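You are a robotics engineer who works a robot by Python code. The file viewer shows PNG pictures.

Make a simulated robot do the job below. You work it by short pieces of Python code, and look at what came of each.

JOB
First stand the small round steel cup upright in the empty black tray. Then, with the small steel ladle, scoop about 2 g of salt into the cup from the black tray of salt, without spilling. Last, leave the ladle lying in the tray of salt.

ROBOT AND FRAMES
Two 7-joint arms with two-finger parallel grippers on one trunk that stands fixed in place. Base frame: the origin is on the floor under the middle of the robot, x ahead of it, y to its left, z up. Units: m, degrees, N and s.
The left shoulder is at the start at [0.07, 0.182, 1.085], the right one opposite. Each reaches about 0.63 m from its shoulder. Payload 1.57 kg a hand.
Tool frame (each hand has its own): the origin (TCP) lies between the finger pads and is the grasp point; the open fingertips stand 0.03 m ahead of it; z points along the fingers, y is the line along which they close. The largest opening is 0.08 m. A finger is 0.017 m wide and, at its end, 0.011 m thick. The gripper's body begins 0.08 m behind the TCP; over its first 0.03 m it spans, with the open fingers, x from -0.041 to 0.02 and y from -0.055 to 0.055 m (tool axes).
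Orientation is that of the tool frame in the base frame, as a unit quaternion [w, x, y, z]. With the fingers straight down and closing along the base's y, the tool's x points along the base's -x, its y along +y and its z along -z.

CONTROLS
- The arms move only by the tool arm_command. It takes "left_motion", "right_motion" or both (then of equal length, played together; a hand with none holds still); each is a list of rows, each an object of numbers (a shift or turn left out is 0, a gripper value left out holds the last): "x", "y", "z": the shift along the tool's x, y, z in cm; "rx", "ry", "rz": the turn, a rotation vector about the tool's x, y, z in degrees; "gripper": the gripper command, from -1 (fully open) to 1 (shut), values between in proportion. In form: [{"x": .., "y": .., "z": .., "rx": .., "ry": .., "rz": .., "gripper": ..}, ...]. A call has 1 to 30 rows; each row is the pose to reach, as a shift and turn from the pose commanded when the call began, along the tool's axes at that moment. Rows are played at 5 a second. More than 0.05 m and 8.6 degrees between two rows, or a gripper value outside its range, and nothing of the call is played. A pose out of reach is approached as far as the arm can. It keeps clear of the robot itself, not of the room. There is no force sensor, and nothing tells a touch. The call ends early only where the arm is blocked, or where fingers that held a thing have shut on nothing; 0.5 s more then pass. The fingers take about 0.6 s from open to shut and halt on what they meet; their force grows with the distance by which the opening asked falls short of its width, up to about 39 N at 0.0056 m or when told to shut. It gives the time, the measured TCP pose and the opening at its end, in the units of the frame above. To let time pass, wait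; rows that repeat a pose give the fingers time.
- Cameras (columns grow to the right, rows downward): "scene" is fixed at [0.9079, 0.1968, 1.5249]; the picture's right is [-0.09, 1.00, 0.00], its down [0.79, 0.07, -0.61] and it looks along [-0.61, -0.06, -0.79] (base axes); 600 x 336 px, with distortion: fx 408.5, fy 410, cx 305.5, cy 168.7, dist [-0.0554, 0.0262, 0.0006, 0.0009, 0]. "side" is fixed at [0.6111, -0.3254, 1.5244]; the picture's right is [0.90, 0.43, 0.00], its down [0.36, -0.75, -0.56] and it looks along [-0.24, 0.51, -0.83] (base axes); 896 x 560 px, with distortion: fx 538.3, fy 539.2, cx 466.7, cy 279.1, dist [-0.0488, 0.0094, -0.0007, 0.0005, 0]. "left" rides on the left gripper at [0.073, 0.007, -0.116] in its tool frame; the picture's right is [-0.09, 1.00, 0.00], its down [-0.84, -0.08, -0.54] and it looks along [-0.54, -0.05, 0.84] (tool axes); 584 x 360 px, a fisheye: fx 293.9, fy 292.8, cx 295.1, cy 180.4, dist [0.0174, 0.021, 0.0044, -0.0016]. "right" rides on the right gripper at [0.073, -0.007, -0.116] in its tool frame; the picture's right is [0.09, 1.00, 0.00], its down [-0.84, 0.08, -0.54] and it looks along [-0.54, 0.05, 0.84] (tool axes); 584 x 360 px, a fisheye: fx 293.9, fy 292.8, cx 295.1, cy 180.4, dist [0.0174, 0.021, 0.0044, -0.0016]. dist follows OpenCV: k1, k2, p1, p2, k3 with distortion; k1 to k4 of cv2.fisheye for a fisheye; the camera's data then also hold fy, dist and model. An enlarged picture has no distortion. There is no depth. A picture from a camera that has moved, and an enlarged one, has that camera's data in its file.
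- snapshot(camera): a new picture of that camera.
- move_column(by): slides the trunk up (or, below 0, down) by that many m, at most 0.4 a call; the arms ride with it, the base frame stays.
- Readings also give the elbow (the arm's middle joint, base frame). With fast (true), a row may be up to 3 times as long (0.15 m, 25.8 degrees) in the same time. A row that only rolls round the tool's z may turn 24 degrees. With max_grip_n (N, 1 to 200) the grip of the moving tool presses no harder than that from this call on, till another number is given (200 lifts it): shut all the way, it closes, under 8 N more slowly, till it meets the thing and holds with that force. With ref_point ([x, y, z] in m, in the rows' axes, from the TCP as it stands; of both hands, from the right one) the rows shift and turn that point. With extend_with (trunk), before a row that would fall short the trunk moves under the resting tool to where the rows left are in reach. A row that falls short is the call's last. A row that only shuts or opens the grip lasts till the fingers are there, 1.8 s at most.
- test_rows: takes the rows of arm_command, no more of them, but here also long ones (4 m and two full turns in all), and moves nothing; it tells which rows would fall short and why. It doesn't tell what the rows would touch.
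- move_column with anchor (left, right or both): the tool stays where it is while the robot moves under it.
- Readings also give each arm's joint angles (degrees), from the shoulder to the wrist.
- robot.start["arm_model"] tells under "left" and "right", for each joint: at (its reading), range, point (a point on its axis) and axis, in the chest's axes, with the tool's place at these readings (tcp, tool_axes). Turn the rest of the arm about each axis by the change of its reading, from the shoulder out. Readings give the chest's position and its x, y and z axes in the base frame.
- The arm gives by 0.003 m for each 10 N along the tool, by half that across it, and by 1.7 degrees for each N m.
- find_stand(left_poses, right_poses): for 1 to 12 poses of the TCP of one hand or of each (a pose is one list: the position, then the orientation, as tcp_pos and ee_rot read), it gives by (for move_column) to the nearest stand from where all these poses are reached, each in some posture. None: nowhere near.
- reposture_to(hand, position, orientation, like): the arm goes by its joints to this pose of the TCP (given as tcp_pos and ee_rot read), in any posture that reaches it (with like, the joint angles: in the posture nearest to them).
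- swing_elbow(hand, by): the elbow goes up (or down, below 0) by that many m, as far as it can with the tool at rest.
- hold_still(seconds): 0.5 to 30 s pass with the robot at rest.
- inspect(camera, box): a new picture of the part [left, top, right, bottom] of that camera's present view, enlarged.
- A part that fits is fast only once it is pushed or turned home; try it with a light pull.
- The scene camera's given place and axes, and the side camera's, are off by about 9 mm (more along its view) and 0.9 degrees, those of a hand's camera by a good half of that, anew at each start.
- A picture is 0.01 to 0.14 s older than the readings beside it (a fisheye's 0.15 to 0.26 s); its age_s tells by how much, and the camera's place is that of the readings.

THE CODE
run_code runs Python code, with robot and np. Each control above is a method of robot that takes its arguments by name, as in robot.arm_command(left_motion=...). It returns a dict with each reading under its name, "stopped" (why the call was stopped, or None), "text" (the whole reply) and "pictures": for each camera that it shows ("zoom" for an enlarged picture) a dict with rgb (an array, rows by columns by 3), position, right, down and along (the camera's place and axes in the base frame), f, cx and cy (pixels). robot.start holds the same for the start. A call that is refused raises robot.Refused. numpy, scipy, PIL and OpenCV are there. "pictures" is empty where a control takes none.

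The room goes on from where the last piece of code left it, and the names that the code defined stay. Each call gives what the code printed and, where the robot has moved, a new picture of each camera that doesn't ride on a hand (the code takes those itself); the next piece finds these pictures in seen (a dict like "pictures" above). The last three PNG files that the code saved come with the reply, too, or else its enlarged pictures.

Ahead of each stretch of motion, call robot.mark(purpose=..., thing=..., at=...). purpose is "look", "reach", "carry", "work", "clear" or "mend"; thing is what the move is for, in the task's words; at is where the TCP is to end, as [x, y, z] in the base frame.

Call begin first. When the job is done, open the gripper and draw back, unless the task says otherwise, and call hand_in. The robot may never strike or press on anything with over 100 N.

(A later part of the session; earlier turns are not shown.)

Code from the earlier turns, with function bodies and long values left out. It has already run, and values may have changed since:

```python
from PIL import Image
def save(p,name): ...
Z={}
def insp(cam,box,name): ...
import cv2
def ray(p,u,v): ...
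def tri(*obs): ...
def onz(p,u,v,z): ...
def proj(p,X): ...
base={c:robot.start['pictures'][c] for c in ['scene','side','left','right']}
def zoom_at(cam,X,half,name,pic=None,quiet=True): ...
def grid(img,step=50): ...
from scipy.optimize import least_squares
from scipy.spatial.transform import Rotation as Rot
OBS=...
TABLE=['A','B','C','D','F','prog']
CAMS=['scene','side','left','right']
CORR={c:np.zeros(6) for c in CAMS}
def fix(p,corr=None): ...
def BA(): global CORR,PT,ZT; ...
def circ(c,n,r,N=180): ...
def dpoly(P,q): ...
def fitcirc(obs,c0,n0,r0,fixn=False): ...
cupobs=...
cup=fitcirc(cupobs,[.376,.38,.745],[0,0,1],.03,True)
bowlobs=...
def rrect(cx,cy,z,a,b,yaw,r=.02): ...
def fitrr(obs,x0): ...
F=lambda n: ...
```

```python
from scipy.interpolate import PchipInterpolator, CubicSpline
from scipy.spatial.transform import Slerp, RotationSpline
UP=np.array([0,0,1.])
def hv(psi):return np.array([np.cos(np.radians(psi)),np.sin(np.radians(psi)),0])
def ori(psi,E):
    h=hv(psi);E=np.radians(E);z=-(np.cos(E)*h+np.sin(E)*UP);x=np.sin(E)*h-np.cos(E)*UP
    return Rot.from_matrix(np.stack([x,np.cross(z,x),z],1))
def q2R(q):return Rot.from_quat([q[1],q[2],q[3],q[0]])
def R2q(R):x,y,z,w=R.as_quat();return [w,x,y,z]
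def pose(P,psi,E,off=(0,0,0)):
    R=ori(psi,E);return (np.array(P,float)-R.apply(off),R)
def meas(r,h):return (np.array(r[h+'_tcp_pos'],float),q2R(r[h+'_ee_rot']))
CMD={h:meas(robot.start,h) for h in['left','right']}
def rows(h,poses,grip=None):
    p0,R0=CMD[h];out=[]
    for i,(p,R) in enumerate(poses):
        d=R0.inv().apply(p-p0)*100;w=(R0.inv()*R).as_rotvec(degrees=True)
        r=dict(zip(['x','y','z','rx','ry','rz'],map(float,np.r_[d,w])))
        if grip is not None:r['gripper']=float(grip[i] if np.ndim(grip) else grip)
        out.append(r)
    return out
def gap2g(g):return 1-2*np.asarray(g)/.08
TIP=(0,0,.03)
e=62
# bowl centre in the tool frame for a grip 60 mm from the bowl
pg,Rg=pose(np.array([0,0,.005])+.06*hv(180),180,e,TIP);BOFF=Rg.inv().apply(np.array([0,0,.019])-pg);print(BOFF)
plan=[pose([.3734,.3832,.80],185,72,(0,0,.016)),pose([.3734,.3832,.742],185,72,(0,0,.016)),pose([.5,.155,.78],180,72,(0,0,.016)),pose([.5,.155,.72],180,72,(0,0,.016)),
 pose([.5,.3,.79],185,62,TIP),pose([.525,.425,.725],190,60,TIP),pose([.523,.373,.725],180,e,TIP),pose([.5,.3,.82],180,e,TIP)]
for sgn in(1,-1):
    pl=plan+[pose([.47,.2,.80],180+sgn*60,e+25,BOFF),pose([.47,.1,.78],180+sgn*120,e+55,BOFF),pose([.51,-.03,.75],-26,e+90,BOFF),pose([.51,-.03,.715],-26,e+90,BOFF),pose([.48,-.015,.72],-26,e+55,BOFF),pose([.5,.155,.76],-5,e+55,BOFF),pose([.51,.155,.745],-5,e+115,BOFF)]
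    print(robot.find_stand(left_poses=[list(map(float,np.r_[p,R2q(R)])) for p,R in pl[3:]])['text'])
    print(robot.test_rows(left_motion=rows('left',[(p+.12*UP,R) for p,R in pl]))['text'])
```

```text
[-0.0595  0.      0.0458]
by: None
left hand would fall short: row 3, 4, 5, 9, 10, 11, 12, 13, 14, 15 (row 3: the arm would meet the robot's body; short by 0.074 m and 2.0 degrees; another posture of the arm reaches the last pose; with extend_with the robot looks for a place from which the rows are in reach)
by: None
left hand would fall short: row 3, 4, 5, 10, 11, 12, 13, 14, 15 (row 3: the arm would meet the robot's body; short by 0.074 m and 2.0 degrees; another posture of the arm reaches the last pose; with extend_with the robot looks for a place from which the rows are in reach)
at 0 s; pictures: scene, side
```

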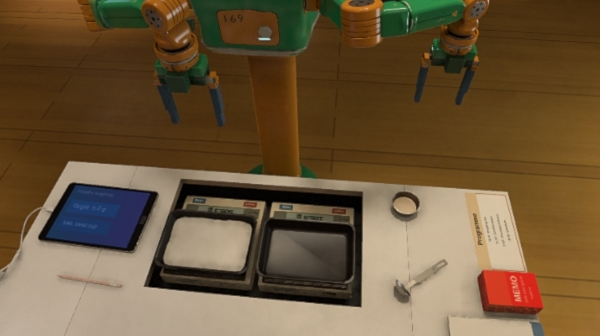

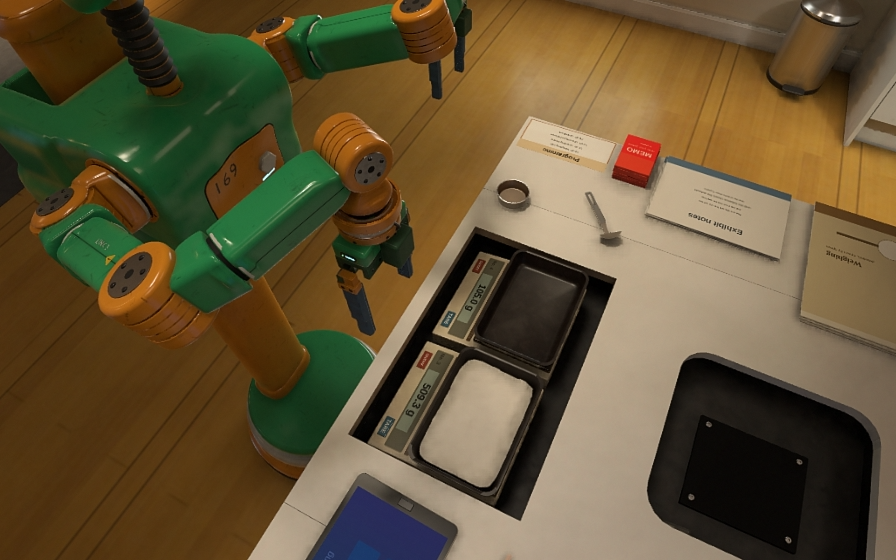

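```python
AM=robot.start['arm_model'];CH=np.array(robot.start['chest position'],float)
def fk(h,q,chest):
    m=AM[h];R=np.eye(3);t=np.zeros(3);pts=[];axs=[]
    for i in range(7):
        a=np.array(m['axis'][i]);a=a/np.linalg.norm(a);p=np.array(m['point'][i])
        pts.append(R@p+t+chest);axs.append(R@a)
        Ri=Rot.from_rotvec(a*np.radians(q[i]-m['at'][i])).as_matrix()
        t=R@(p-Ri@p)+t;R=R@Ri
    return R@np.array(m['tcp'])+t+chest,Rot.from_matrix(R@np.array(m['tool_axes']).T),np.array(pts),np.array(axs)
def ik(h,q,P,chest,it=40):
    q=np.array(q,float);rg=np.array(AM[h]['range'])
    for _ in range(it):
        p,R,pts,axs=fk(h,q,chest)
        er=np.r_[P[0]-p,.2*(P[1]*R.inv()).as_rotvec()]
        if np.linalg.norm(er)<1e-4:break
        J=np.r_[np.cross(axs,p-pts).T,.2*axs.T]
        dq=np.degrees(J.T@np.linalg.solve(J@J.T+1e-4*np.eye(6),er))
        q=q+dq*min(1,10/np.abs(dq).max());q[:6]=np.clip(q[:6],rg[:6,0],rg[:6,1])
    return q,np.linalg.norm(er),pts
def lerp(A,B,s):return (A[0]+(B[0]-A[0])*s,Rot.from_rotvec((B[1]*A[1].inv()).as_rotvec()*s)*A[1])
def sim(h,q,poses,chest,n=8):
    A=fk(h,q,chest)[:2]
    for B in poses:
        for s in np.linspace(0,1,n+1)[1:]:q,er,pts=ik(h,q,lerp(A,B,s),chest)
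        print(B[0],np.round(q),round(er*1000,1),'elbow',np.round(pts[3],2),'wrist',np.round(pts[5],3),round(np.linalg.norm(pts[5]-pts[1]),3));A=B
sim('left',robot.start['left_joint angles'],pl,CH-.12*UP)
for p,R in pl:print(p,robot.find_stand(left_poses=[list(map(float,np.r_[p,R2q(R)]))])['text'])
```

```text
[0.3685 0.3828 0.8152] [103.  -8.  92.  99.  95.  87.  93.] 0.0 elbow [0.28 0.18 1.02] wrist [0.304 0.377 1.015] 0.307
[0.3685 0.3828 0.7572] [ 96.  -7.  99. 101. 104.  81.  90.] 0.0 elbow [0.29 0.18 0.99] wrist [0.304 0.377 0.957] 0.303
[0.4951 0.155  0.7952] [124. -23. 147.  75.  54.  49. 153.] 24.5 elbow [0.25 0.11 1.07] wrist [0.43  0.175 0.999] 0.36
[0.4951 0.155  0.7352] [115. -23. 147.  75.  61.  40. 148.] 26.0 elbow [0.27 0.11 1.04] wrist [0.431 0.175 0.939] 0.361
[0.486  0.2988 0.8165] [130.  -6. 142.  87.  66.  40. 121.] 0.0 elbow [0.25 0.17 1.09] wrist [0.388 0.29  1.002] 0.336
[0.5102 0.4224 0.751 ] [104.  20. 139.  47.  65.  45. 126.] 0.0 elbow [0.27 0.27 1.  ] wrist [0.407 0.404 0.933] 0.403
[0.5089 0.373  0.7515] [110.  14. 142.  58.  65.  44. 115.] 0.1 elbow [0.27 0.25 1.02] wrist [0.41  0.373 0.937] 0.39
[0.4859 0.3    0.8465] [133.  -5. 139.  84.  63.  47. 120.] 0.0 elbow [0.24 0.18 1.1 ] wrist [0.387 0.3   1.032] 0.343
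[0.4391 0.2536 0.8426] [128.  -6. 143.  63.  36.  75.  89.] 0.0 elbow [0.25 0.17 1.09] wrist [0.434 0.263 1.052] 0.381
[0.4861 0.1279 0.8478] [127. -23. 147.  60.  19.  65.  68.] 109.1 elbow [0.25 0.11 1.07] wrist [0.446 0.144 1.053] 0.386
[ 0.4988 -0.0245  0.8241] [150. -23. 147. 144.   2. -75.  37.] 435.0 elbow [0.19 0.11 1.13] wrist [0.235 0.236 0.983] 0.173
[ 0.4988 -0.0245  0.7891] [141. -23. 147. 144.  12. -82.  31.] 463.0 elbow [0.21 0.11 1.12] wrist [0.236 0.236 0.959] 0.173
[ 0.509  -0.0291  0.7878] [ 132.  -23.  147.   89. -101.  -38.  128.] 252.6 elbow [0.24 0.11 1.09] wrist [0.399 0.2   1.01 ] 0.331
[0.5321 0.1522 0.8278] [ 125.  -23.  147.   70. -121.  -46.  146.] 5.5 elbow [0.25 0.11 1.07] wrist [0.437 0.165 1.016] 0.37
[0.4675 0.1587 0.8069] [104. -23. 147. 129.  20. -99.  35.] 136.3 elbow [0.28 0.11 1.  ] wrist [0.248 0.237 0.844] 0.221
[0.3685 0.3828 0.8152] by: 0.0
[0.3685 0.3828 0.7572] by: 0.0
[0.4951 0.155  0.7952] by: -0.1
[0.4951 0.155  0.7352] by: -0.1
[0.486  0.2988 0.8165] by: -0.1
[0.5102 0.4224 0.751 ] by: None
[0.5089 0.373  0.7515] by: -0.1
[0.4859 0.3    0.8465] by: 0.0
[0.4391 0.2536 0.8426] by: 0.0
[0.4861 0.1279 0.8478] by: 0.0
[ 0.4988 -0.0245  0.8241] by: 0.0
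[ 0.4988 -0.0245  0.7891] by: -0.1
[ 0.509  -0.0291  0.7878] by: -0.1
[0.5321 0.1522 0.8278] by: -0.1
[0.4675 0.1587 0.8069] by: 0.0
at 0 s; pictures: scene, side
```

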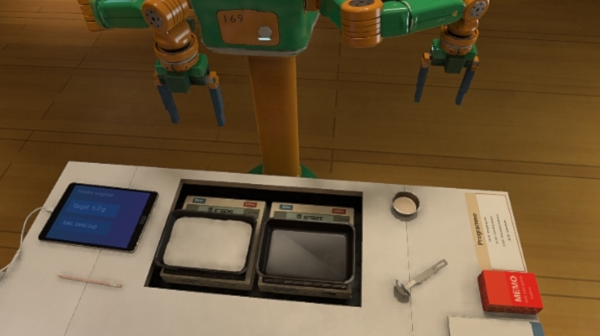

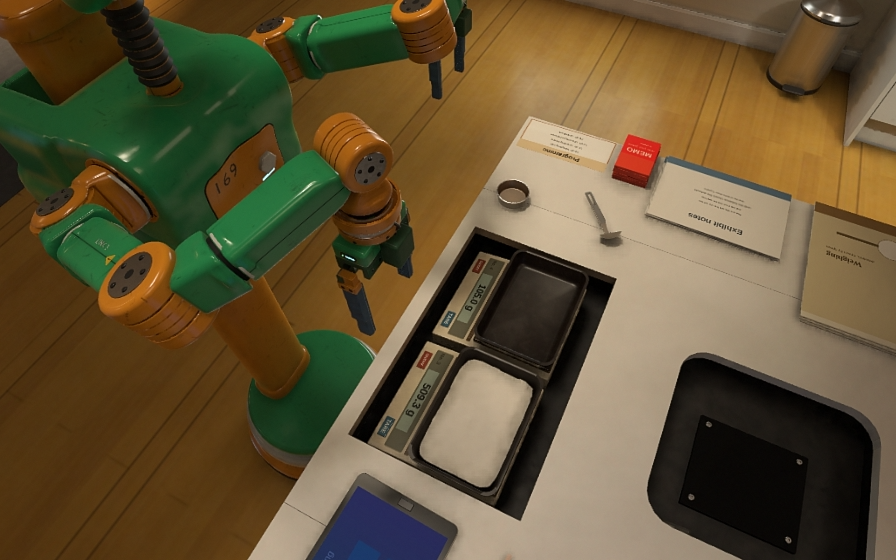

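```python
for sgn in(1,-1):
    pl=plan+[pose([.47,.2,.80],180+sgn*60,e+25,BOFF),pose([.45,.1,.78],180+sgn*120,e+55,BOFF),pose([.51,-.03,.75],-26,e+90,BOFF),pose([.51,-.03,.715],-26,e+90,BOFF),pose([.475,-.005,.72],-26,e+60,BOFF),pose([.5,.155,.76],-5,e+55,BOFF),pose([.51,.155,.745],-5,e+115,BOFF)]
    sim('left',[100,90,-90,100,-90,90,-80],pl,CH-.12*UP);print()
# how far out does find_stand accept the wrist?
for d in [.39,.395,.40,.405,.41,.415,.42]:
    R=ori(190,60);w=np.array([.0713,.1827,.986])+d*hv(30);p=w+R.apply([0,0,.21])
    print(d,robot.find_stand(left_poses=[list(map(float,np.r_[p,R2q(R)]))])['text'],'|',robot.test_rows(left_motion=rows('left',[(p+.1*UP,R)]))['text'])
```

```text
[0.3685 0.3828 0.8152] [ 101.   86.  -89.   99.  -93.   84. -162.] 0.0 elbow [0.11 0.4  0.97] wrist [0.304 0.377 1.015] 0.307
[0.3685 0.3828 0.7572] [  93.   88.  -96.  101.  -96.   70. -161.] 0.0 elbow [0.1  0.4  0.97] wrist [0.304 0.377 0.957] 0.303
[0.4951 0.155  0.7952] [  96.   31.  -93.   75.  -97.   79. -136.] 0.1 elbow [0.27 0.28 0.99] wrist [0.43  0.155 0.995] 0.361
[0.4951 0.155  0.7352] [  88.   31.  -96.   75. -102.   70. -133.] 0.1 elbow [0.27 0.28 0.96] wrist [0.43  0.155 0.935] 0.361
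[0.486  0.2988 0.8165] [  98.   60.  -92.   87. -101.   71. -146.] 0.0 elbow [0.2  0.36 0.98] wrist [0.388 0.29  1.002] 0.336
[0.5102 0.4224 0.751 ] [  85.   56.  -91.   47.  -89.   54. -179.] 0.0 elbow [0.21 0.35 0.95] wrist [0.407 0.404 0.933] 0.403
[0.5089 0.373  0.7515] [  86.   57.  -92.   58.  -90.   57. -179.] 0.1 elbow [0.21 0.35 0.96] wrist [0.41  0.373 0.937] 0.39
[0.4859 0.3    0.8465] [ 102.   60.  -91.   83.  -96.   75. -155.] 0.0 elbow [0.2  0.36 0.99] wrist [0.387 0.3   1.032] 0.343
[0.4391 0.1464 0.8426] [104.  25. -91.  67. -84. 100. -78.] 0.0 elbow [0.27 0.25 1.02] wrist [0.434 0.137 1.052] 0.375
[0.4661 0.0721 0.8478] [ 97.  33. -84.  78. -79.  75. -14.] 0.0 elbow [0.27 0.28 0.99] wrist [0.419 0.155 1.035] 0.355
[ 0.4988 -0.0245  0.8241] [  79.   24.  -88.  105. -157.   59.   71.] 0.1 elbow [0.28 0.25 0.93] wrist [0.332 0.057 0.923] 0.293
[ 0.4988 -0.0245  0.7891] [  74.   24.  -91.  102. -164.   56.   75.] 2.1 elbow [0.27 0.25 0.91] wrist [0.332 0.057 0.888] 0.3
[ 0.4986 -0.0165  0.7904] [  90.   11.  -89.   75. -111.   66.   42.] 0.0 elbow [0.29 0.2  0.97] wrist [0.399 0.032 0.969] 0.36
[0.5321 0.1522 0.8278] [  95.   30.  -86.   70. -103.   76.   36.] 0.0 elbow [0.27 0.27 0.99] wrist [0.437 0.161 1.015] 0.37
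[0.4675 0.1587 0.8069] [  76.   59. -118.  144. -164.   90.  106.] 256.3 elbow [0.19 0.36 0.92] wrist [0.205 0.169 0.857] 0.173

[0.3685 0.3828 0.8152] [ 101.   86.  -89.   99.  -93.   84. -162.] 0.0 elbow [0.11 0.4  0.97] wrist [0.304 0.377 1.015] 0.307
[0.3685 0.3828 0.7572] [  93.   88.  -96.  101.  -96.   70. -161.] 0.0 elbow [0.1  0.4  0.97] wrist [0.304 0.377 0.957] 0.303
[0.4951 0.155  0.7952] [  96.   31.  -93.   75.  -97.   79. -136.] 0.1 elbow [0.27 0.28 0.99] wrist [0.43  0.155 0.995] 0.361
[0.4951 0.155  0.7352] [  88.   31.  -96.   75. -102.   70. -133.] 0.1 elbow [0.27 0.28 0.96] wrist [0.43  0.155 0.935] 0.361
[0.486  0.2988 0.8165] [  98.   60.  -92.   87. -101.   71. -146.] 0.0 elbow [0.2  0.36 0.98] wrist [0.388 0.29  1.002] 0.336
[0.5102 0.4224 0.751 ] [  85.   56.  -91.   47.  -89.   54. -179.] 0.0 elbow [0.21 0.35 0.95] wrist [0.407 0.404 0.933] 0.403
[0.5089 0.373  0.7515] [  86.   57.  -92.   58.  -90.   57. -179.] 0.1 elbow [0.21 0.35 0.96] wrist [0.41  0.373 0.937] 0.39
[0.4859 0.3    0.8465] [ 102.   60.  -91.   83.  -96.   75. -155.] 0.0 elbow [0.2  0.36 0.99] wrist [0.387 0.3   1.032] 0.343
[0.4391 0.2536 0.8426] [ 104.   43.  -92.   63.  -82.   99. -218.] 0.0 elbow [0.24 0.31 1.01] wrist [0.434 0.263 1.052] 0.381
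[0.4661 0.1279 0.8478] [ 107.    9. -100.   64.  -97.  101. -249.] 0.0 elbow [0.28 0.2  1.03] wrist [0.419 0.045 1.035] 0.38
[ 0.4988 -0.0245  0.8241] [ 102.   20. -115.  105. -156.   49. -262.] 0.1 elbow [0.28 0.24 1.  ] wrist [0.332 0.057 0.923] 0.293
[ 0.4988 -0.0245  0.7891] [  95.   19. -116.  102. -164.   50. -259.] 1.2 elbow [0.28 0.23 0.97] wrist [0.332 0.057 0.888] 0.3
[ 0.4986 -0.0165  0.7904] [ 109.    6. -120.   75.  -87.   45. -314.] 0.0 elbow [0.28 0.19 1.03] wrist [0.399 0.032 0.969] 0.36
[0.5321 0.1522 0.8278] [ 114.   26. -122.   70.  -78.   57. -324.] 0.0 elbow [0.26 0.26 1.04] wrist [0.437 0.161 1.015] 0.37
[0.4675 0.1587 0.8069] [ 110.   14. -147.  130. -164.   98. -199.] 86.9 elbow [0.28 0.23 1.02] wrist [0.248 0.108 0.858] 0.22

0.39 by: -0.1 | every row is in reach
0.395 by: -0.1 | every row is in reach
0.4 by: None | every row is in reach
0.405 by: None | every row is in reach
0.41 by: None | every row is in reach
0.415 by: None | every row is in reach
0.42 by: None | every row is in reach
at 0 s; pictures: scene, side
```

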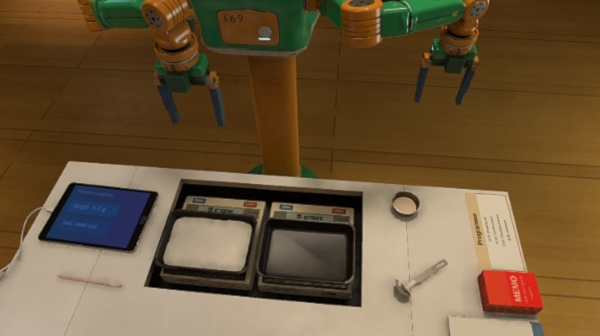

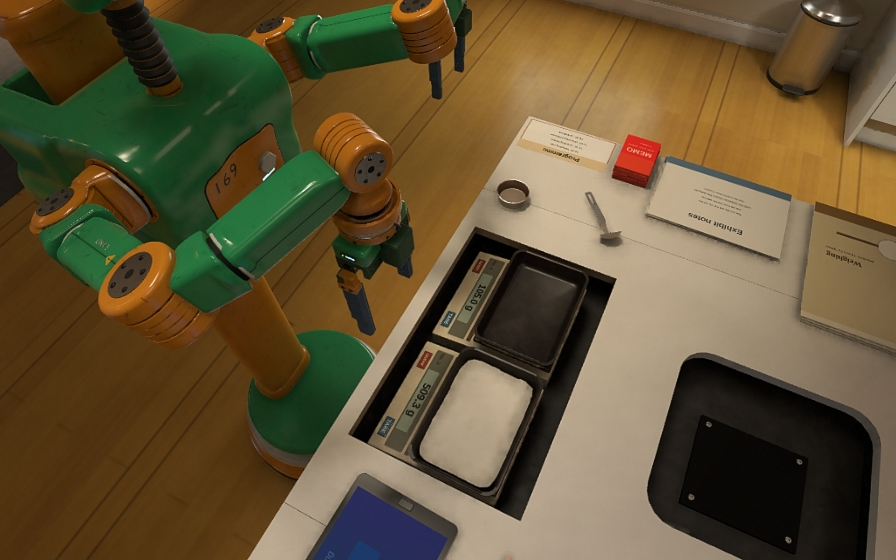

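```python
def tilt(chi,th):return Rot.from_rotvec(np.cross(UP,hv(chi))*np.radians(th))
def lpose(B,psi,chi=0,th=0):
    R=tilt(chi,th)*ori(psi,e+55);return (np.array(B,float)-R.apply(BOFF),R)
pre=(np.array([.357,.382,.935]),ori(185,72))
q,er,pts=ik('left',[60,60,-50,100,55,-95,18],pre,CH);print(q,er,pts[3]);qlike=q
q0=np.array(robot.start['left_joint angles'])
for s in np.linspace(0,1,7):print(fk('left',q0+(q-q0)*s,CH)[0])
pl=plan+[pose([.47,.2,.80],120,e+25,BOFF),pose([.46,.1,.78],60,e+55,BOFF),lpose([.49,-.04,.75],0,150,35),lpose([.49,-.04,.715],0,150,35),lpose([.475,-.015,.72],0),lpose([.5,.155,.76],0),lpose([.5,.14,.745],0,105,60),lpose([.47,.1,.77],50),pose([.52,-.09,.735],125,e,BOFF)]
sim('left',q,pl,CH-.1*UP)
```

```text
[ 50.9194  88.972  -38.0552 102.6273  86.6452 -85.7449  18.187 ] 1.6175087876642506e-06 [0.0962 0.4009 1.089 ]
[0.2071 0.4319 0.9426]
[0.0465 0.5591 1.0682]
[-0.0189  0.5331  1.3069]
[0.1155 0.3985 1.4773]
[0.3534 0.2885 1.4193]
[0.4731 0.2943 1.1674]
[0.357 0.382 0.935]
[0.3685 0.3828 0.8152] [ 49.  86. -40. 100.  84. -83.  18.] 0.0 elbow [0.11 0.4  0.98] wrist [0.304 0.377 1.015] 0.304
[0.3685 0.3828 0.7572] [ 41.  86. -46. 100.  81. -68.  19.] 0.0 elbow [0.1  0.4  0.97] wrist [0.304 0.377 0.957] 0.304
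[0.4951 0.155  0.7952] [ 72.  26. -55.  75.  55. -96.  37.] 0.0 elbow [0.27 0.26 0.93] wrist [0.43  0.155 0.995] 0.36
[0.4951 0.155  0.7352] [ 64.  26. -58.  74.  51. -87.  37.] 0.1 elbow [0.26 0.26 0.91] wrist [0.43  0.155 0.935] 0.363
[0.486  0.2988 0.8165] [ 64.  54. -46.  88.  60. -86.  28.] 0.0 elbow [0.2  0.35 0.94] wrist [0.388 0.29  1.002] 0.334
[0.5102 0.4224 0.751 ] [ 63.  50. -45.  45.  63. -64.  -3.] 0.0 elbow [0.21 0.34 0.93] wrist [0.407 0.404 0.933] 0.405
[0.5089 0.373  0.7515] [ 60.  51. -45.  56.  65. -68.  -4.] 0.1 elbow [0.21 0.34 0.93] wrist [0.41  0.373 0.937] 0.392
[0.4859 0.3    0.8465] [ 69.  54. -45.  85.  64. -89.  20.] 0.0 elbow [0.21 0.35 0.95] wrist [0.387 0.3   1.032] 0.34
[0.4391 0.2536 0.8426] [  83.   40.  -56.   66.   74. -112.  -39.] 0.0 elbow [0.25 0.31 0.98] wrist [0.434 0.263 1.052] 0.377
[0.4761 0.1279 0.8478] [  92.    7.  -78.   60.   59. -110.  -75.] 0.0 elbow [0.29 0.19 1.  ] wrist [0.428 0.045 1.035] 0.386
[ 0.4842 -0.018   0.8216] [ 81.  18. -96. 106.  20. -74. -74.] 0.0 elbow [0.28 0.23 0.95] wrist [0.309 0.028 0.927] 0.289
[ 0.4842 -0.018   0.7866] [ 76.  17. -99. 102.  13. -71. -71.] 0.1 elbow [0.28 0.23 0.93] wrist [0.309 0.028 0.893] 0.298
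[ 0.5073 -0.015   0.7878] [  89.   -4.  -91.   55.   66.  -75. -118.] 0.1 elbow [0.29 0.15 0.98] wrist [ 0.412 -0.015  0.975] 0.394
[0.5323 0.155  0.8278] [  93.   30.  -87.   71.   73.  -75. -137.] 0.0 elbow [0.27 0.27 1.  ] wrist [0.437 0.155 1.015] 0.368
[0.516  0.2008 0.7862] [  45.   54.  -51.   68.  136.  -40. -196.] 0.0 elbow [0.18 0.35 0.9 ] wrist [0.382 0.345 0.858] 0.373
[0.4907 0.1247 0.8378] [ 97.  10. -92.  62.  70. -98. -80.] 0.0 elbow [0.29 0.2  1.01] wrist [0.429 0.052 1.025] 0.383
[ 0.4775 -0.0293  0.7475] [ 73.  10. -75.  66.  71. -66.  -2.] 0.0 elbow [0.28 0.2  0.93] wrist [0.421 0.051 0.933] 0.377
at 0 s; pictures: none, as the robot has not moved
```

```python
robot.mark(purpose='reach',thing='small round steel cup',at=[.3685,.3828,.757])
try:
    r=robot.reposture_to(hand='left',position=list(map(float,pre[0])),orientation=list(map(float,R2q(pre[1]))),like=[55,80,-40,102,80,-90,18]);print(r['text']);CMD['left']=pre
except robot.Refused as ex:print('refused',ex)
```

```text
time_s: 8.3
left_tcp_pos: [0.3586, 0.3829, 0.935]
left_ee_rot: [0.157, -0.044, 0.987, 0.007]
left_finger_gap: 0.0797
left_joint angles: [42.1, 89.0, -28.4, 103.1, 86.4, -86.2, 18.6]
left_elbow: [0.0932, 0.4006, 1.0877]
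right_tcp_pos: [0.3756, -0.0589, 0.9988]
right_ee_rot: [-0.001, 0.0, 1.0, -0.001]
right_finger_gap: 0.0798
right_joint angles: [106.7, 17.9, -81.5, 80.8, -76.0, 105.7, -114.0]
right_elbow: [0.2772, -0.226, 1.1488]
trunk travel left (down, up): [-0.722, 0.218]
chest position: [0.0013, 0.0022, 1.0864]
chest axes: [[1.0, 0.0, -0.0024], [0.0, 1.0, -0.0016], [0.0024, 0.0016, 1.0]]
at 8 s; pictures: scene, side
```

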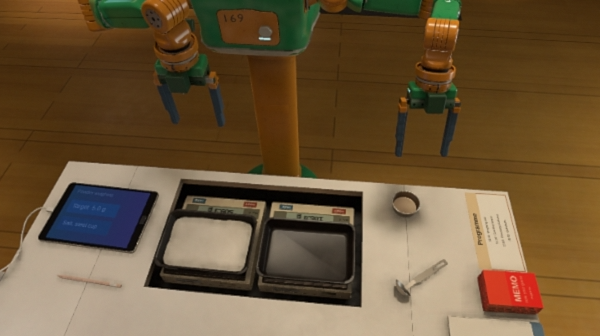

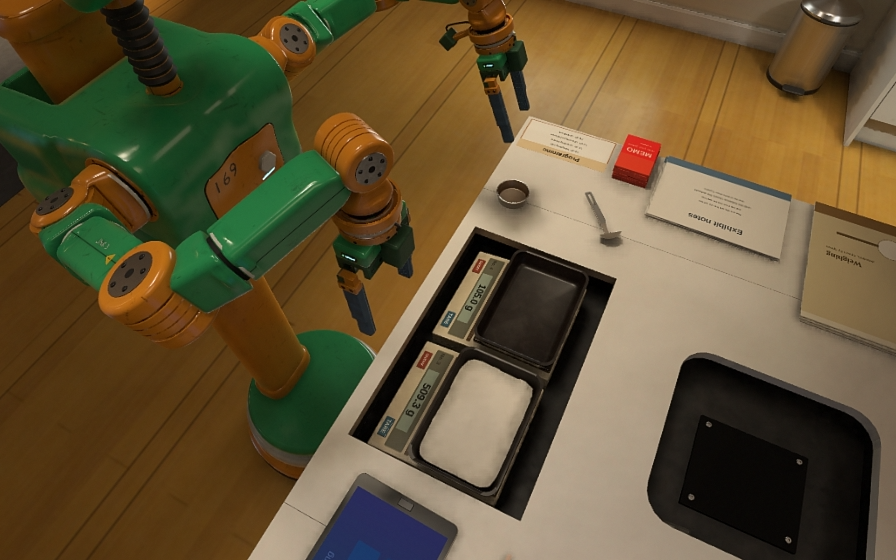

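```python
R1=r
def tips(r,h,gap=None):
    p,R=meas(r,h);g=(gap or r[h+'_finger_gap'])/2
    return np.array([p+R.apply([sx*.0085,sy*(g+t),.03]) for sy in(-1,1) for t in(0,.011) for sx in(-1,1)])
def over(p,X,name,col=(255,0,0),rad=2,lines=()):
    im=np.ascontiguousarray(p['rgb']).astype(np.uint8).copy();f=fix(p)
    if len(X):
        for u,v in proj(f,X):cv2.circle(im,(int(round(u)),int(round(v))),rad,col,-1)
    for Lx in lines:cv2.polylines(im,[np.round(proj(f,Lx)*8).astype(np.int32)],False,(0,255,0),1,cv2.LINE_AA,3)
    Image.fromarray(im).save(name+'.png')
T=tips(r,'left')
over(zoom_at('scene',T.mean(0),50,'t1s'),T,'t1s',rad=1)
over(zoom_at('side',T.mean(0),75,'t1d'),T,'t1d',rad=1)
over(zoom_at('left',[.47,.385,.72],110,'t1l'),np.array(list(PT.values())),'t1l',rad=1,lines=[circ(cup[:3],UP,cup[3])])
```

```text
at 8 s; pictures: t1s.png, t1d.png, t1l.png
```

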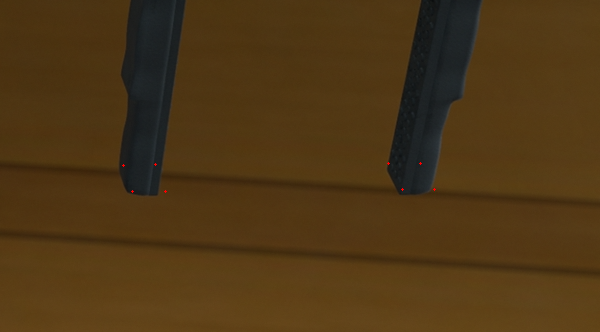

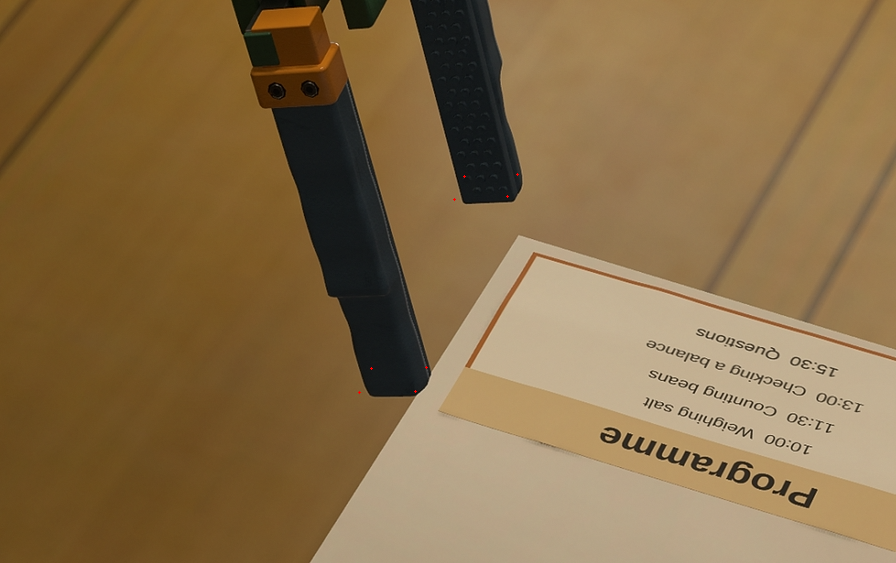

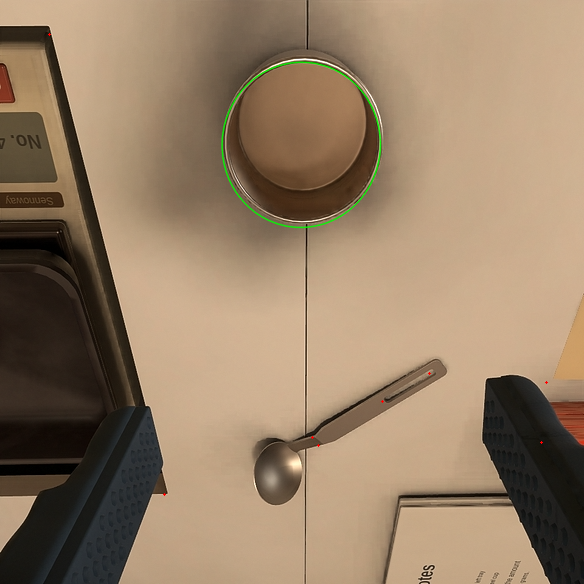

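```python
save(zoom_at('left',[.55,.405,.73],50,'L1'),'L1.png')
KNOWN=[('t1s',T[0],158,195),('t1s',T[4],399,194),('t1d',T[4],515,202),('t1d',T[5],463,203)]
OBS['C'].append(('t1l',166,494));OBS['D'].append(('t1l',48,26));OBS['prog'].append(('t1l',554,379))
robot.mark(purpose='reach',thing='small round steel cup',at=[.3685,.3828,.757])
r=robot.move_column(by=-.1);print(r['text'])
for h in CMD:CMD[h]=(CMD[h][0]-.1*UP,CMD[h][1])
R2=r
p=robot.snapshot(camera='left')['pictures']['left'];p['cam']='left';Z['left2']=p
save(zoom_at('left',[.55,.405,.73],50,'L2',p),'L2.png')
save(zoom_at('left',cup[:3],75,'C2',p),'C2.png')
```

```text
time_s: 10.1
left_tcp_pos: [0.3565, 0.3801, 0.8365]
left_ee_rot: [0.157, -0.044, 0.987, 0.007]
left_finger_gap: 0.0797
left_joint angles: [37.1, 89.0, -23.2, 103.4, 86.4, -86.5, 18.8]
left_elbow: [0.0959, 0.3988, 0.9898]
right_tcp_pos: [0.3731, -0.0595, 0.9003]
right_ee_rot: [-0.001, 0.0, 1.0, -0.001]
right_finger_gap: 0.0798
right_joint angles: [106.8, 17.9, -81.5, 81.0, -75.9, 105.6, -113.8]
right_elbow: [0.2753, -0.2286, 1.0537]
trunk travel left (down, up): [-0.623, 0.317]
chest position: [0.003, 0.0021, 0.9873]
chest axes: [[1.0, 0.0, -0.0022], [0.0, 1.0, -0.0015], [0.0022, 0.0015, 1.0]]
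at 10 s; pictures: scene, side, L1.png, L2.png, C2.png
```

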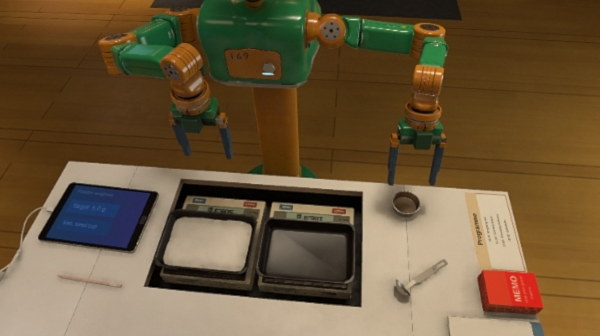

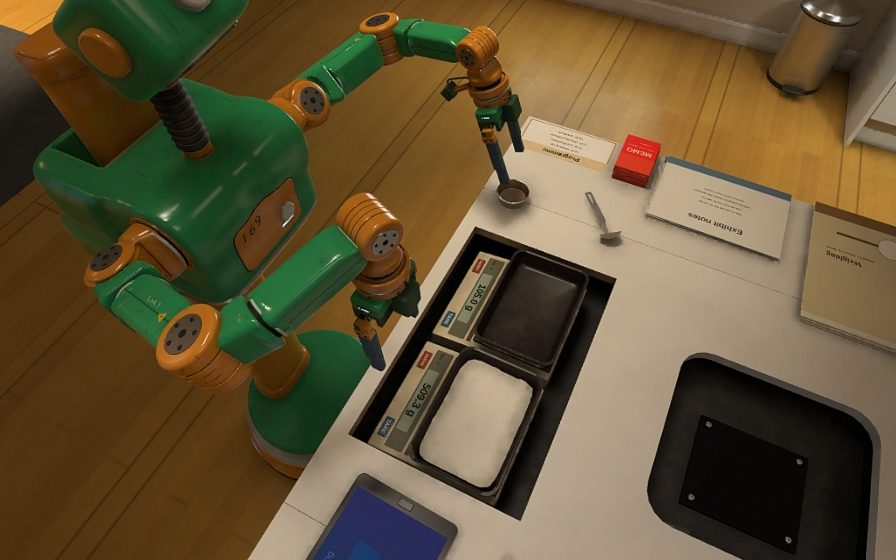

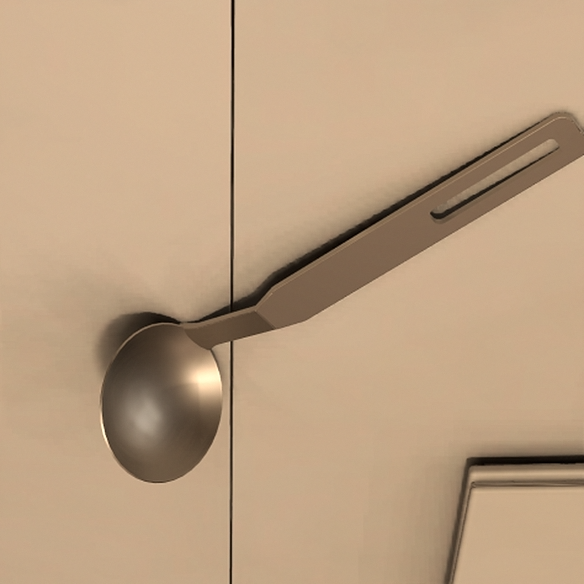

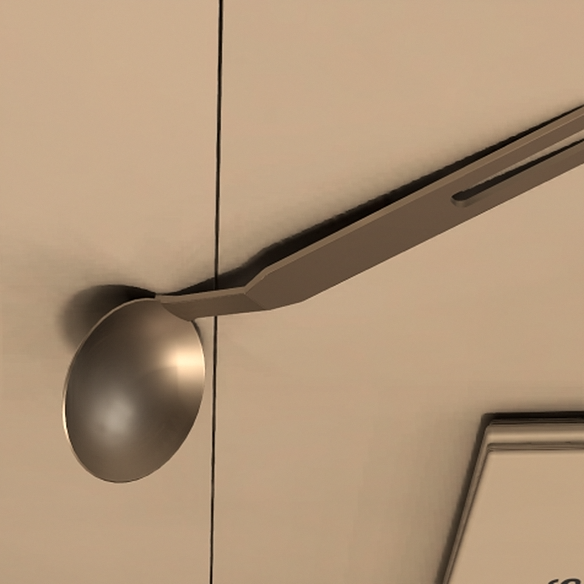

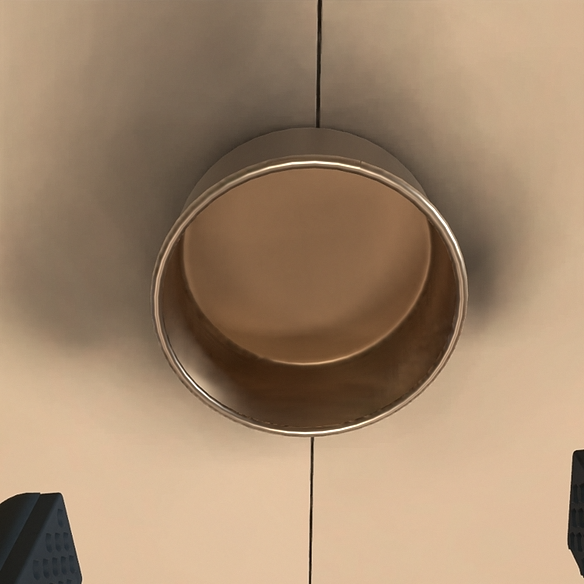

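```python
OBS['slotA']+=[('L1',557,144)];OBS['slotB']+=[('L1',434,218),('L2',455,202)]
OBS['neckN']+=[('L1',256,311),('L2',246,295)];OBS['neckF']+=[('L1',274,329),('L2',264,310)]
def shot(n):
    p=Z[n];return (p['cam'],)+tuple(np.round(p['position'],4)) if p['cam'] in('left','right') else None
def BA(verbose=True):
    global CORR,PT,ZT,SH
    names=list(OBS);X0=[tri(*[(Z[n],u,v) for n,u,v in OBS[k]])[0] for k in names]
    shots=sorted({shot(n) for k in OBS for n,_,_ in OBS[k]}-{None})+sorted({k[0][:2] for k in KNOWN});ns=len(shots)
    def res(x):
        corr={c:x[6*i:6*i+6] for i,c in enumerate(CAMS)};zt=x[24];so=x[25:25+3*ns].reshape(-1,3);X=x[25+3*ns:].reshape(-1,3);r=list(so.ravel()/.001)
        for c in CAMS:
            s=1 if c in('scene','side') else 0.55
            r+=list(corr[c][:3]/(np.array([.0045,.0045,.007])*s))+list(corr[c][3:]/(np.radians(.52)*s))
        F={}
        def G(n):
            if n not in F:
                F[n]=fix(Z[n],corr)
                if shot(n):F[n]['position']=F[n]['position']+so[shots.index(shot(n))]
            return F[n]
        for k,Xk in zip(names,X):
            for n,u,v in OBS[k]:r+=list((proj(G(n),Xk)[0]-[u,v])/max(1.2,Z[n]['f']/(2000 if shot(n) is None else 800)))
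            if k in TABLE:r.append((Xk[2]-zt)/.0004)
        for n,Xk,u,v in KNOWN:r+=list((proj(G(n),Xk+so[shots.index(n[:2])])[0]-[u,v])/2)
        return np.array(r)
    s=least_squares(res,np.r_[np.zeros(24),.72,np.zeros(3*ns),np.ravel(X0)],loss='soft_l1',f_scale=2,x_scale=.01)
    x=s.x;CORR={c:x[6*i:6*i+6] for i,c in enumerate(CAMS)};ZT=x[24];PT=dict(zip(names,x[25+3*ns:].reshape(-1,3)));SH=dict(zip(shots,x[25:25+3*ns].reshape(-1,3)))
    cov=np.linalg.inv(s.jac.T@s.jac)
    print('cost',s.cost,'zt',ZT,'+-',cov[24,24]**.5);print([np.round(v*1000,1) for v in SH.values()])
    for c in CAMS:print(c,CORR[c][:3]*1000,np.degrees(CORR[c][3:]))
    for k in names:print(k,PT[k])
def F(n):
    f=fix(Z[n]);f['position']=f['position']+SH.get(shot(n),0);return f
BA()
def fitcirc(obs,c0,n0,r0,fixn=False):
    G={n:F(n) for n in obs}
    def res(x):
        n=np.array(n0,float) if fixn else x[4:7]
        C=circ(x[:3],n,x[3]);r=[]
        for k,pts in obs.items():
            P=proj(G[k],C);r+=[dpoly(P,np.array(q,float))/max(1,G[k]['f']/2000) for q in pts]
        if not fixn:r.append((np.linalg.norm(n)-1)*10)
        return r
    s=least_squares(res,np.r_[c0,r0] if fixn else np.r_[c0,r0,n0],x_scale=.01)
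    print(s.x,np.round(s.fun,1));return s.x
cupobs['t1l']=[(224,140),(384,140),(304,57),(304,223)]
cup=fitcirc(cupobs,[.376,.38,.745],[0,0,1],.03,True)
for uv in[(151,296),(468,290),(310,156),(310,437)]:print(onz(F('C2'),*uv,cup[2]))
bowlobs['L1']=[(100,410),(223,390),(163,323),(158,483),(122,345),(203,455)];bowlobs['L2']=[(63,410),(205,370),(145,297),(117,483),(88,335),(180,445)]
bowl=fitcirc(bowlobs,[.578,.368,.745],[-.5,.7,.5],.02);print(np.degrees(np.arccos(bowl[6])))
```

```text
cost 19.727386568693248 zt 0.7199744789496277 +- 0.001853299551265993
[array([0. , 0.7, 0.3]), array([-0.,  0.,  0.]), array([ 0.1, -1. , -0.6]), array([-0.3,  0.2, -0.2]), array([ 0. , -0.3,  0.3])]
scene [ 7.5512 -0.8243 -8.0556] [ 0.4052 -0.1049  0.4218]
side [0.7729 1.2866 1.0283] [ 0.1229 -0.0901  0.0947]
left [-1.3586 -1.0774  1.8239] [-0.0983 -0.266  -0.0517]
right [ 1.6813 -2.0218  0.3998] [ 0.0815  0.6424 -0.1165]
A [ 0.3347 -0.1663  0.7199]
B [ 0.6168 -0.1663  0.72  ]
C [0.6181 0.2859 0.72  ]
D [0.3346 0.2869 0.72  ]
F [0.3064 0.3863 0.7199]
prog [0.5162 0.5362 0.72  ]
slotA [0.5072 0.4618 0.7217]
slotB [0.5269 0.4349 0.7239]
neckN [0.5542 0.3922 0.7279]
neckF [0.5609 0.3965 0.7281]
memo [0.5332 0.5283 0.755 ]
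[0.3714 0.3849 0.7409 0.0326] [0.5 0.1 0.2 0.  0.5 0.5 1.4 1.  1.  0.8 0.6 0.9 0.1 0.  0.4 1.  0.9 0.9
 1.4 0.4]
[0.3662 0.352  0.7409]
[0.3659 0.4167 0.7409]
[0.3381 0.3841 0.7409]
[0.4037 0.3848 0.7409]
[ 0.5773  0.368   0.7379  0.0209 -0.4868  0.6651  0.5663] [ 0.1  0.8  1.4  1.5  0.3  0.6  0.9  0.4  0.6  0.6  0.1  2.1  0.9  0.6
  0.3  1.1  0.1  0.6  1.   0.7  0.   0.8  0.4  0.3  2.1  0.1  0.7  0.9
 -0. ]
55.510320852034994
at 10 s; pictures: none, as the robot has not moved
```

```python
CMD['right']=(np.array([.3746,-.0591,.8993]),ori(180,90))
def path(h,wps,v=.035,w=7,n=None,start=None):
    P=[start or CMD[h]]+list(wps)
    d=[max(np.linalg.norm(b[0]-a[0])/v,np.degrees((b[1]*a[1].inv()).magnitude())/w,1e-3) for a,b in zip(P,P[1:])]
    t=np.r_[0,np.cumsum(d)]
    fp=PchipInterpolator(t,np.array([p for p,_ in P]));fr=Slerp(t,Rot.concatenate([R for _,R in P]))
    n=n or int(np.ceil(t[-1]))+2
    vel=np.minimum(1,np.minimum((np.arange(n)+1)/2.5,(n-np.arange(n))/3.));s=np.minimum(np.cumsum(vel)/vel.sum(),1)*t[-1]
    return [(fp(x),fr(x)) for x in s]
def brief(r,h='left'):
    p,R=meas(r,h);print('t',r['time_s'],'stopped',r['stopped'],'pos',p,'err mm',np.round((p-CMD[h][0])*1000,1),'rot err',np.round((R*CMD[h][1].inv()).as_rotvec(degrees=True),1),'gap',r[h+'_finger_gap'],'q',r[h+'_joint angles'],'elbow',r[h+'_elbow'],'chest',r['chest position'][2])
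def play(L=None,Rr=None,grip=None,test=True,**kw):
    global LAST
    a={}
    if L:a['left_motion']=rows('left',L,grip)
    if Rr:a['right_motion']=rows('right',Rr)
    if test:
        t=robot.test_rows(**a)['text']
        if 'short' in t:raise RuntimeError(t)
    r=robot.arm_command(**a,**kw);LAST=r
    if L:CMD['left']=L[-1];brief(r)
    if Rr:CMD['right']=Rr[-1];brief(r,'right')
    if r['stopped']:print(r['text']);raise RuntimeError('stopped')
    return r
CO=(0,0,.017)
g=pose([.3712,.3847,.740],185,72,CO)
Lp=path('left',[pose([.3705,.3847,.775],185,72,CO),g],n=10)
Rp=path('right',[(np.array([.35,-.22,.89]),ori(228,62))],n=10)
robot.mark(purpose='reach',thing='small round steel cup',at=g[0].tolist())
r=play(Lp,Rp)
print(r['pictures'].keys())
p=robot.snapshot(camera='left')['pictures']['left'];save(p,'left.png')
T=tips(r,'left')
over(zoom_at('scene',T.mean(0),50,'t2s'),T,'t2s',rad=1)
over(zoom_at('side',T.mean(0),75,'t2d'),T,'t2d',rad=1)
```

```text
Traceback (most recent call last):
  File "code19", line 30, in <module>
    r=play(Lp,Rp)
  File "code19", line 19, in play
    if 'short' in t:raise RuntimeError(t)
                    ^^^^^^^^^^^^^^^^^^^^^
RuntimeError: right hand would fall short: row 9, 10 (row 9: joint 7 at its end (1 is at the shoulder); short by 0.011 m and 4.0 degrees; another posture of the arm reaches the last pose; with extend_with the robot looks for a place from which the rows are in reach)
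at 10 s; pictures: scene, side
```

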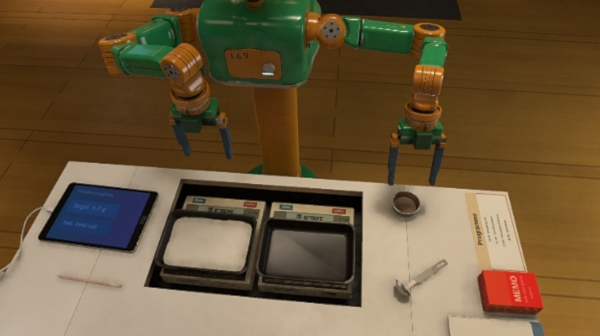

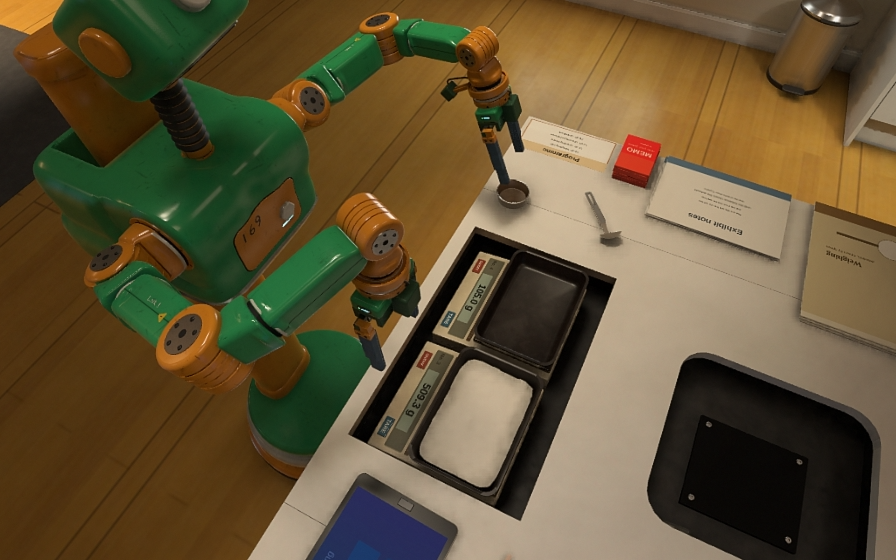

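```python
Rp=path('right',[(np.array([.36,-.22,.89]),ori(208,70))],n=10)
robot.mark(purpose='reach',thing='small round steel cup',at=g[0].tolist())
r=play(Lp,Rp)
print(r['pictures'].keys())
p=robot.snapshot(camera='left')['pictures']['left'];save(p,'left.png')
T=tips(r,'left')
over(zoom_at('scene',T.mean(0),50,'t2s'),T,'t2s',rad=1)
over(zoom_at('side',T.mean(0),75,'t2d'),T,'t2d',rad=1)
```

```text
t 13.1 stopped None pos [0.366  0.3847 0.7564] err mm [0.  0.5 0.2] rot err [-0.1 -0.2  0.1] gap 0.0797 q [26.8, 86.7, -31.2, 100.7, 80.6, -69.0, 18.7] elbow [0.0988, 0.4002, 0.973] chest 0.9842
t 13.1 stopped None pos [ 0.3589 -0.2207  0.8906] err mm [-1.1 -0.7  0.6] rot err [0.2 0.1 0. ] gap 0.0798 q [103.2, 71.6, -76.4, 117.0, -80.5, 92.2, -160.4] elbow [0.1577, -0.3837, 1.0078] chest 0.9842
dict_keys([])
at 13 s; pictures: scene, side, left.png, t2s.png, t2d.png
```

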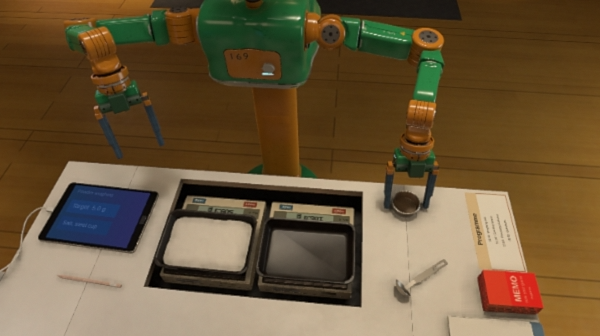

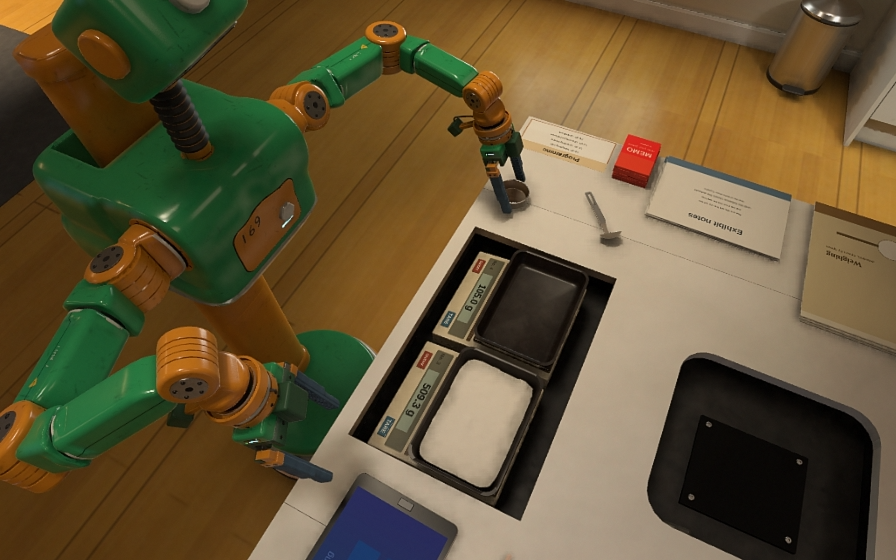

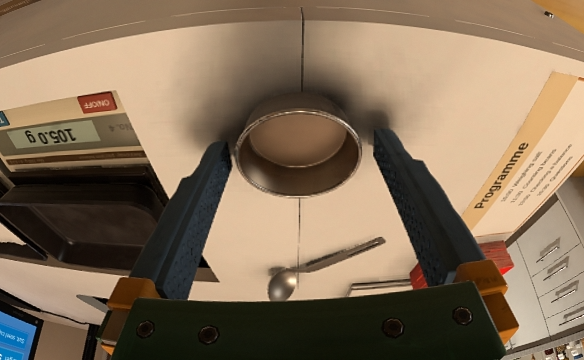

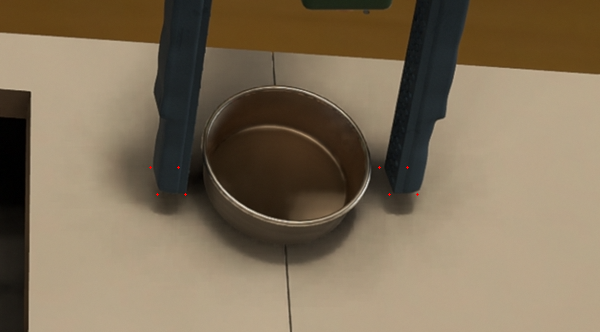

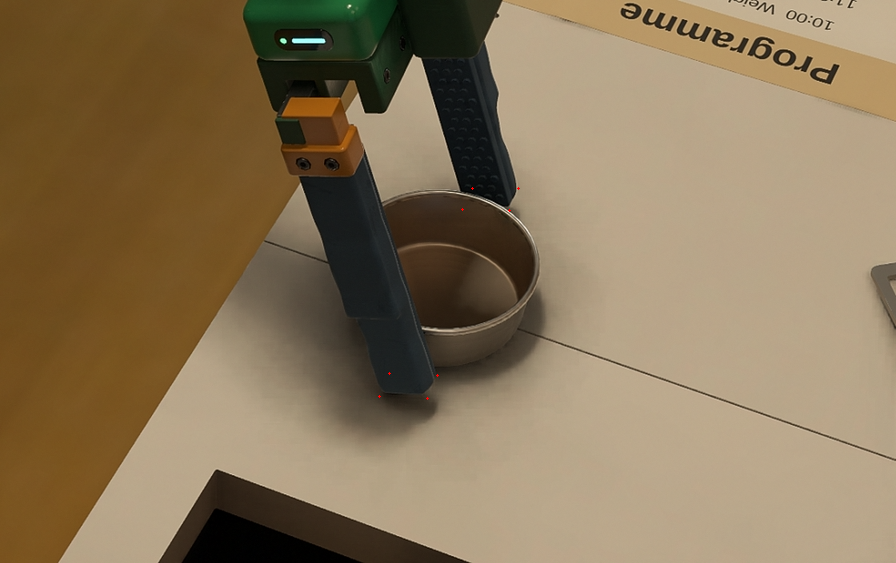

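```python
KNOWN+=[('t2s',T[0],187,193),('t2s',T[4],395,193),('t2d',T[4],510,206)]
save(zoom_at('left',[.55,.41,.73],70,'L3'),'L3.png')
g2=(g[0]+[0,-.0015,0],g[1])
r=play([g2],grip=1,max_grip_n=15)
assert .06<r['left_finger_gap']<.068
CUPXY=np.array([.500,.155])
pl_=pose([*CUPXY,.728],180,72,CO)
robot.mark(purpose='carry',thing='small round steel cup',at=(pl_[0]-.009*UP).tolist())
r=play(path('left',[pose([.373,.380,.77],185,72,CO),pose([.43,.28,.79],183,72,CO),pose([.497,.16,.77],180,72,CO),pl_],v=.03))
T=tips(r,'left')
save(zoom_at('scene',[.48,.165,.71],70,'t3s'),'t3s.png')
save(zoom_at('side',[.48,.165,.71],110,'t3d'),'t3d.png')
```

```text
t 14.2 stopped None pos [0.3649 0.3829 0.7554] err mm [-1.1  0.2 -0.8] rot err [-0.2  0.3 -0. ] gap 0.0627 q [27.1, 86.2, -31.1, 100.6, 80.3, -69.8, 18.8] elbow [0.0979, 0.4012, 0.9694] chest 0.9842
t 17.7 stopped None pos [0.4937 0.1559 0.7448] err mm [-1.   0.9  0.6] rot err [ 0.1  0.3 -0.2] gap 0.0624 q [62.2, 25.1, -51.8, 74.9, 47.3, -91.0, 35.0] elbow [0.2579, 0.2604, 0.904] chest 0.9855
at 18 s; pictures: scene, side, L3.png, t3s.png, t3d.png
```

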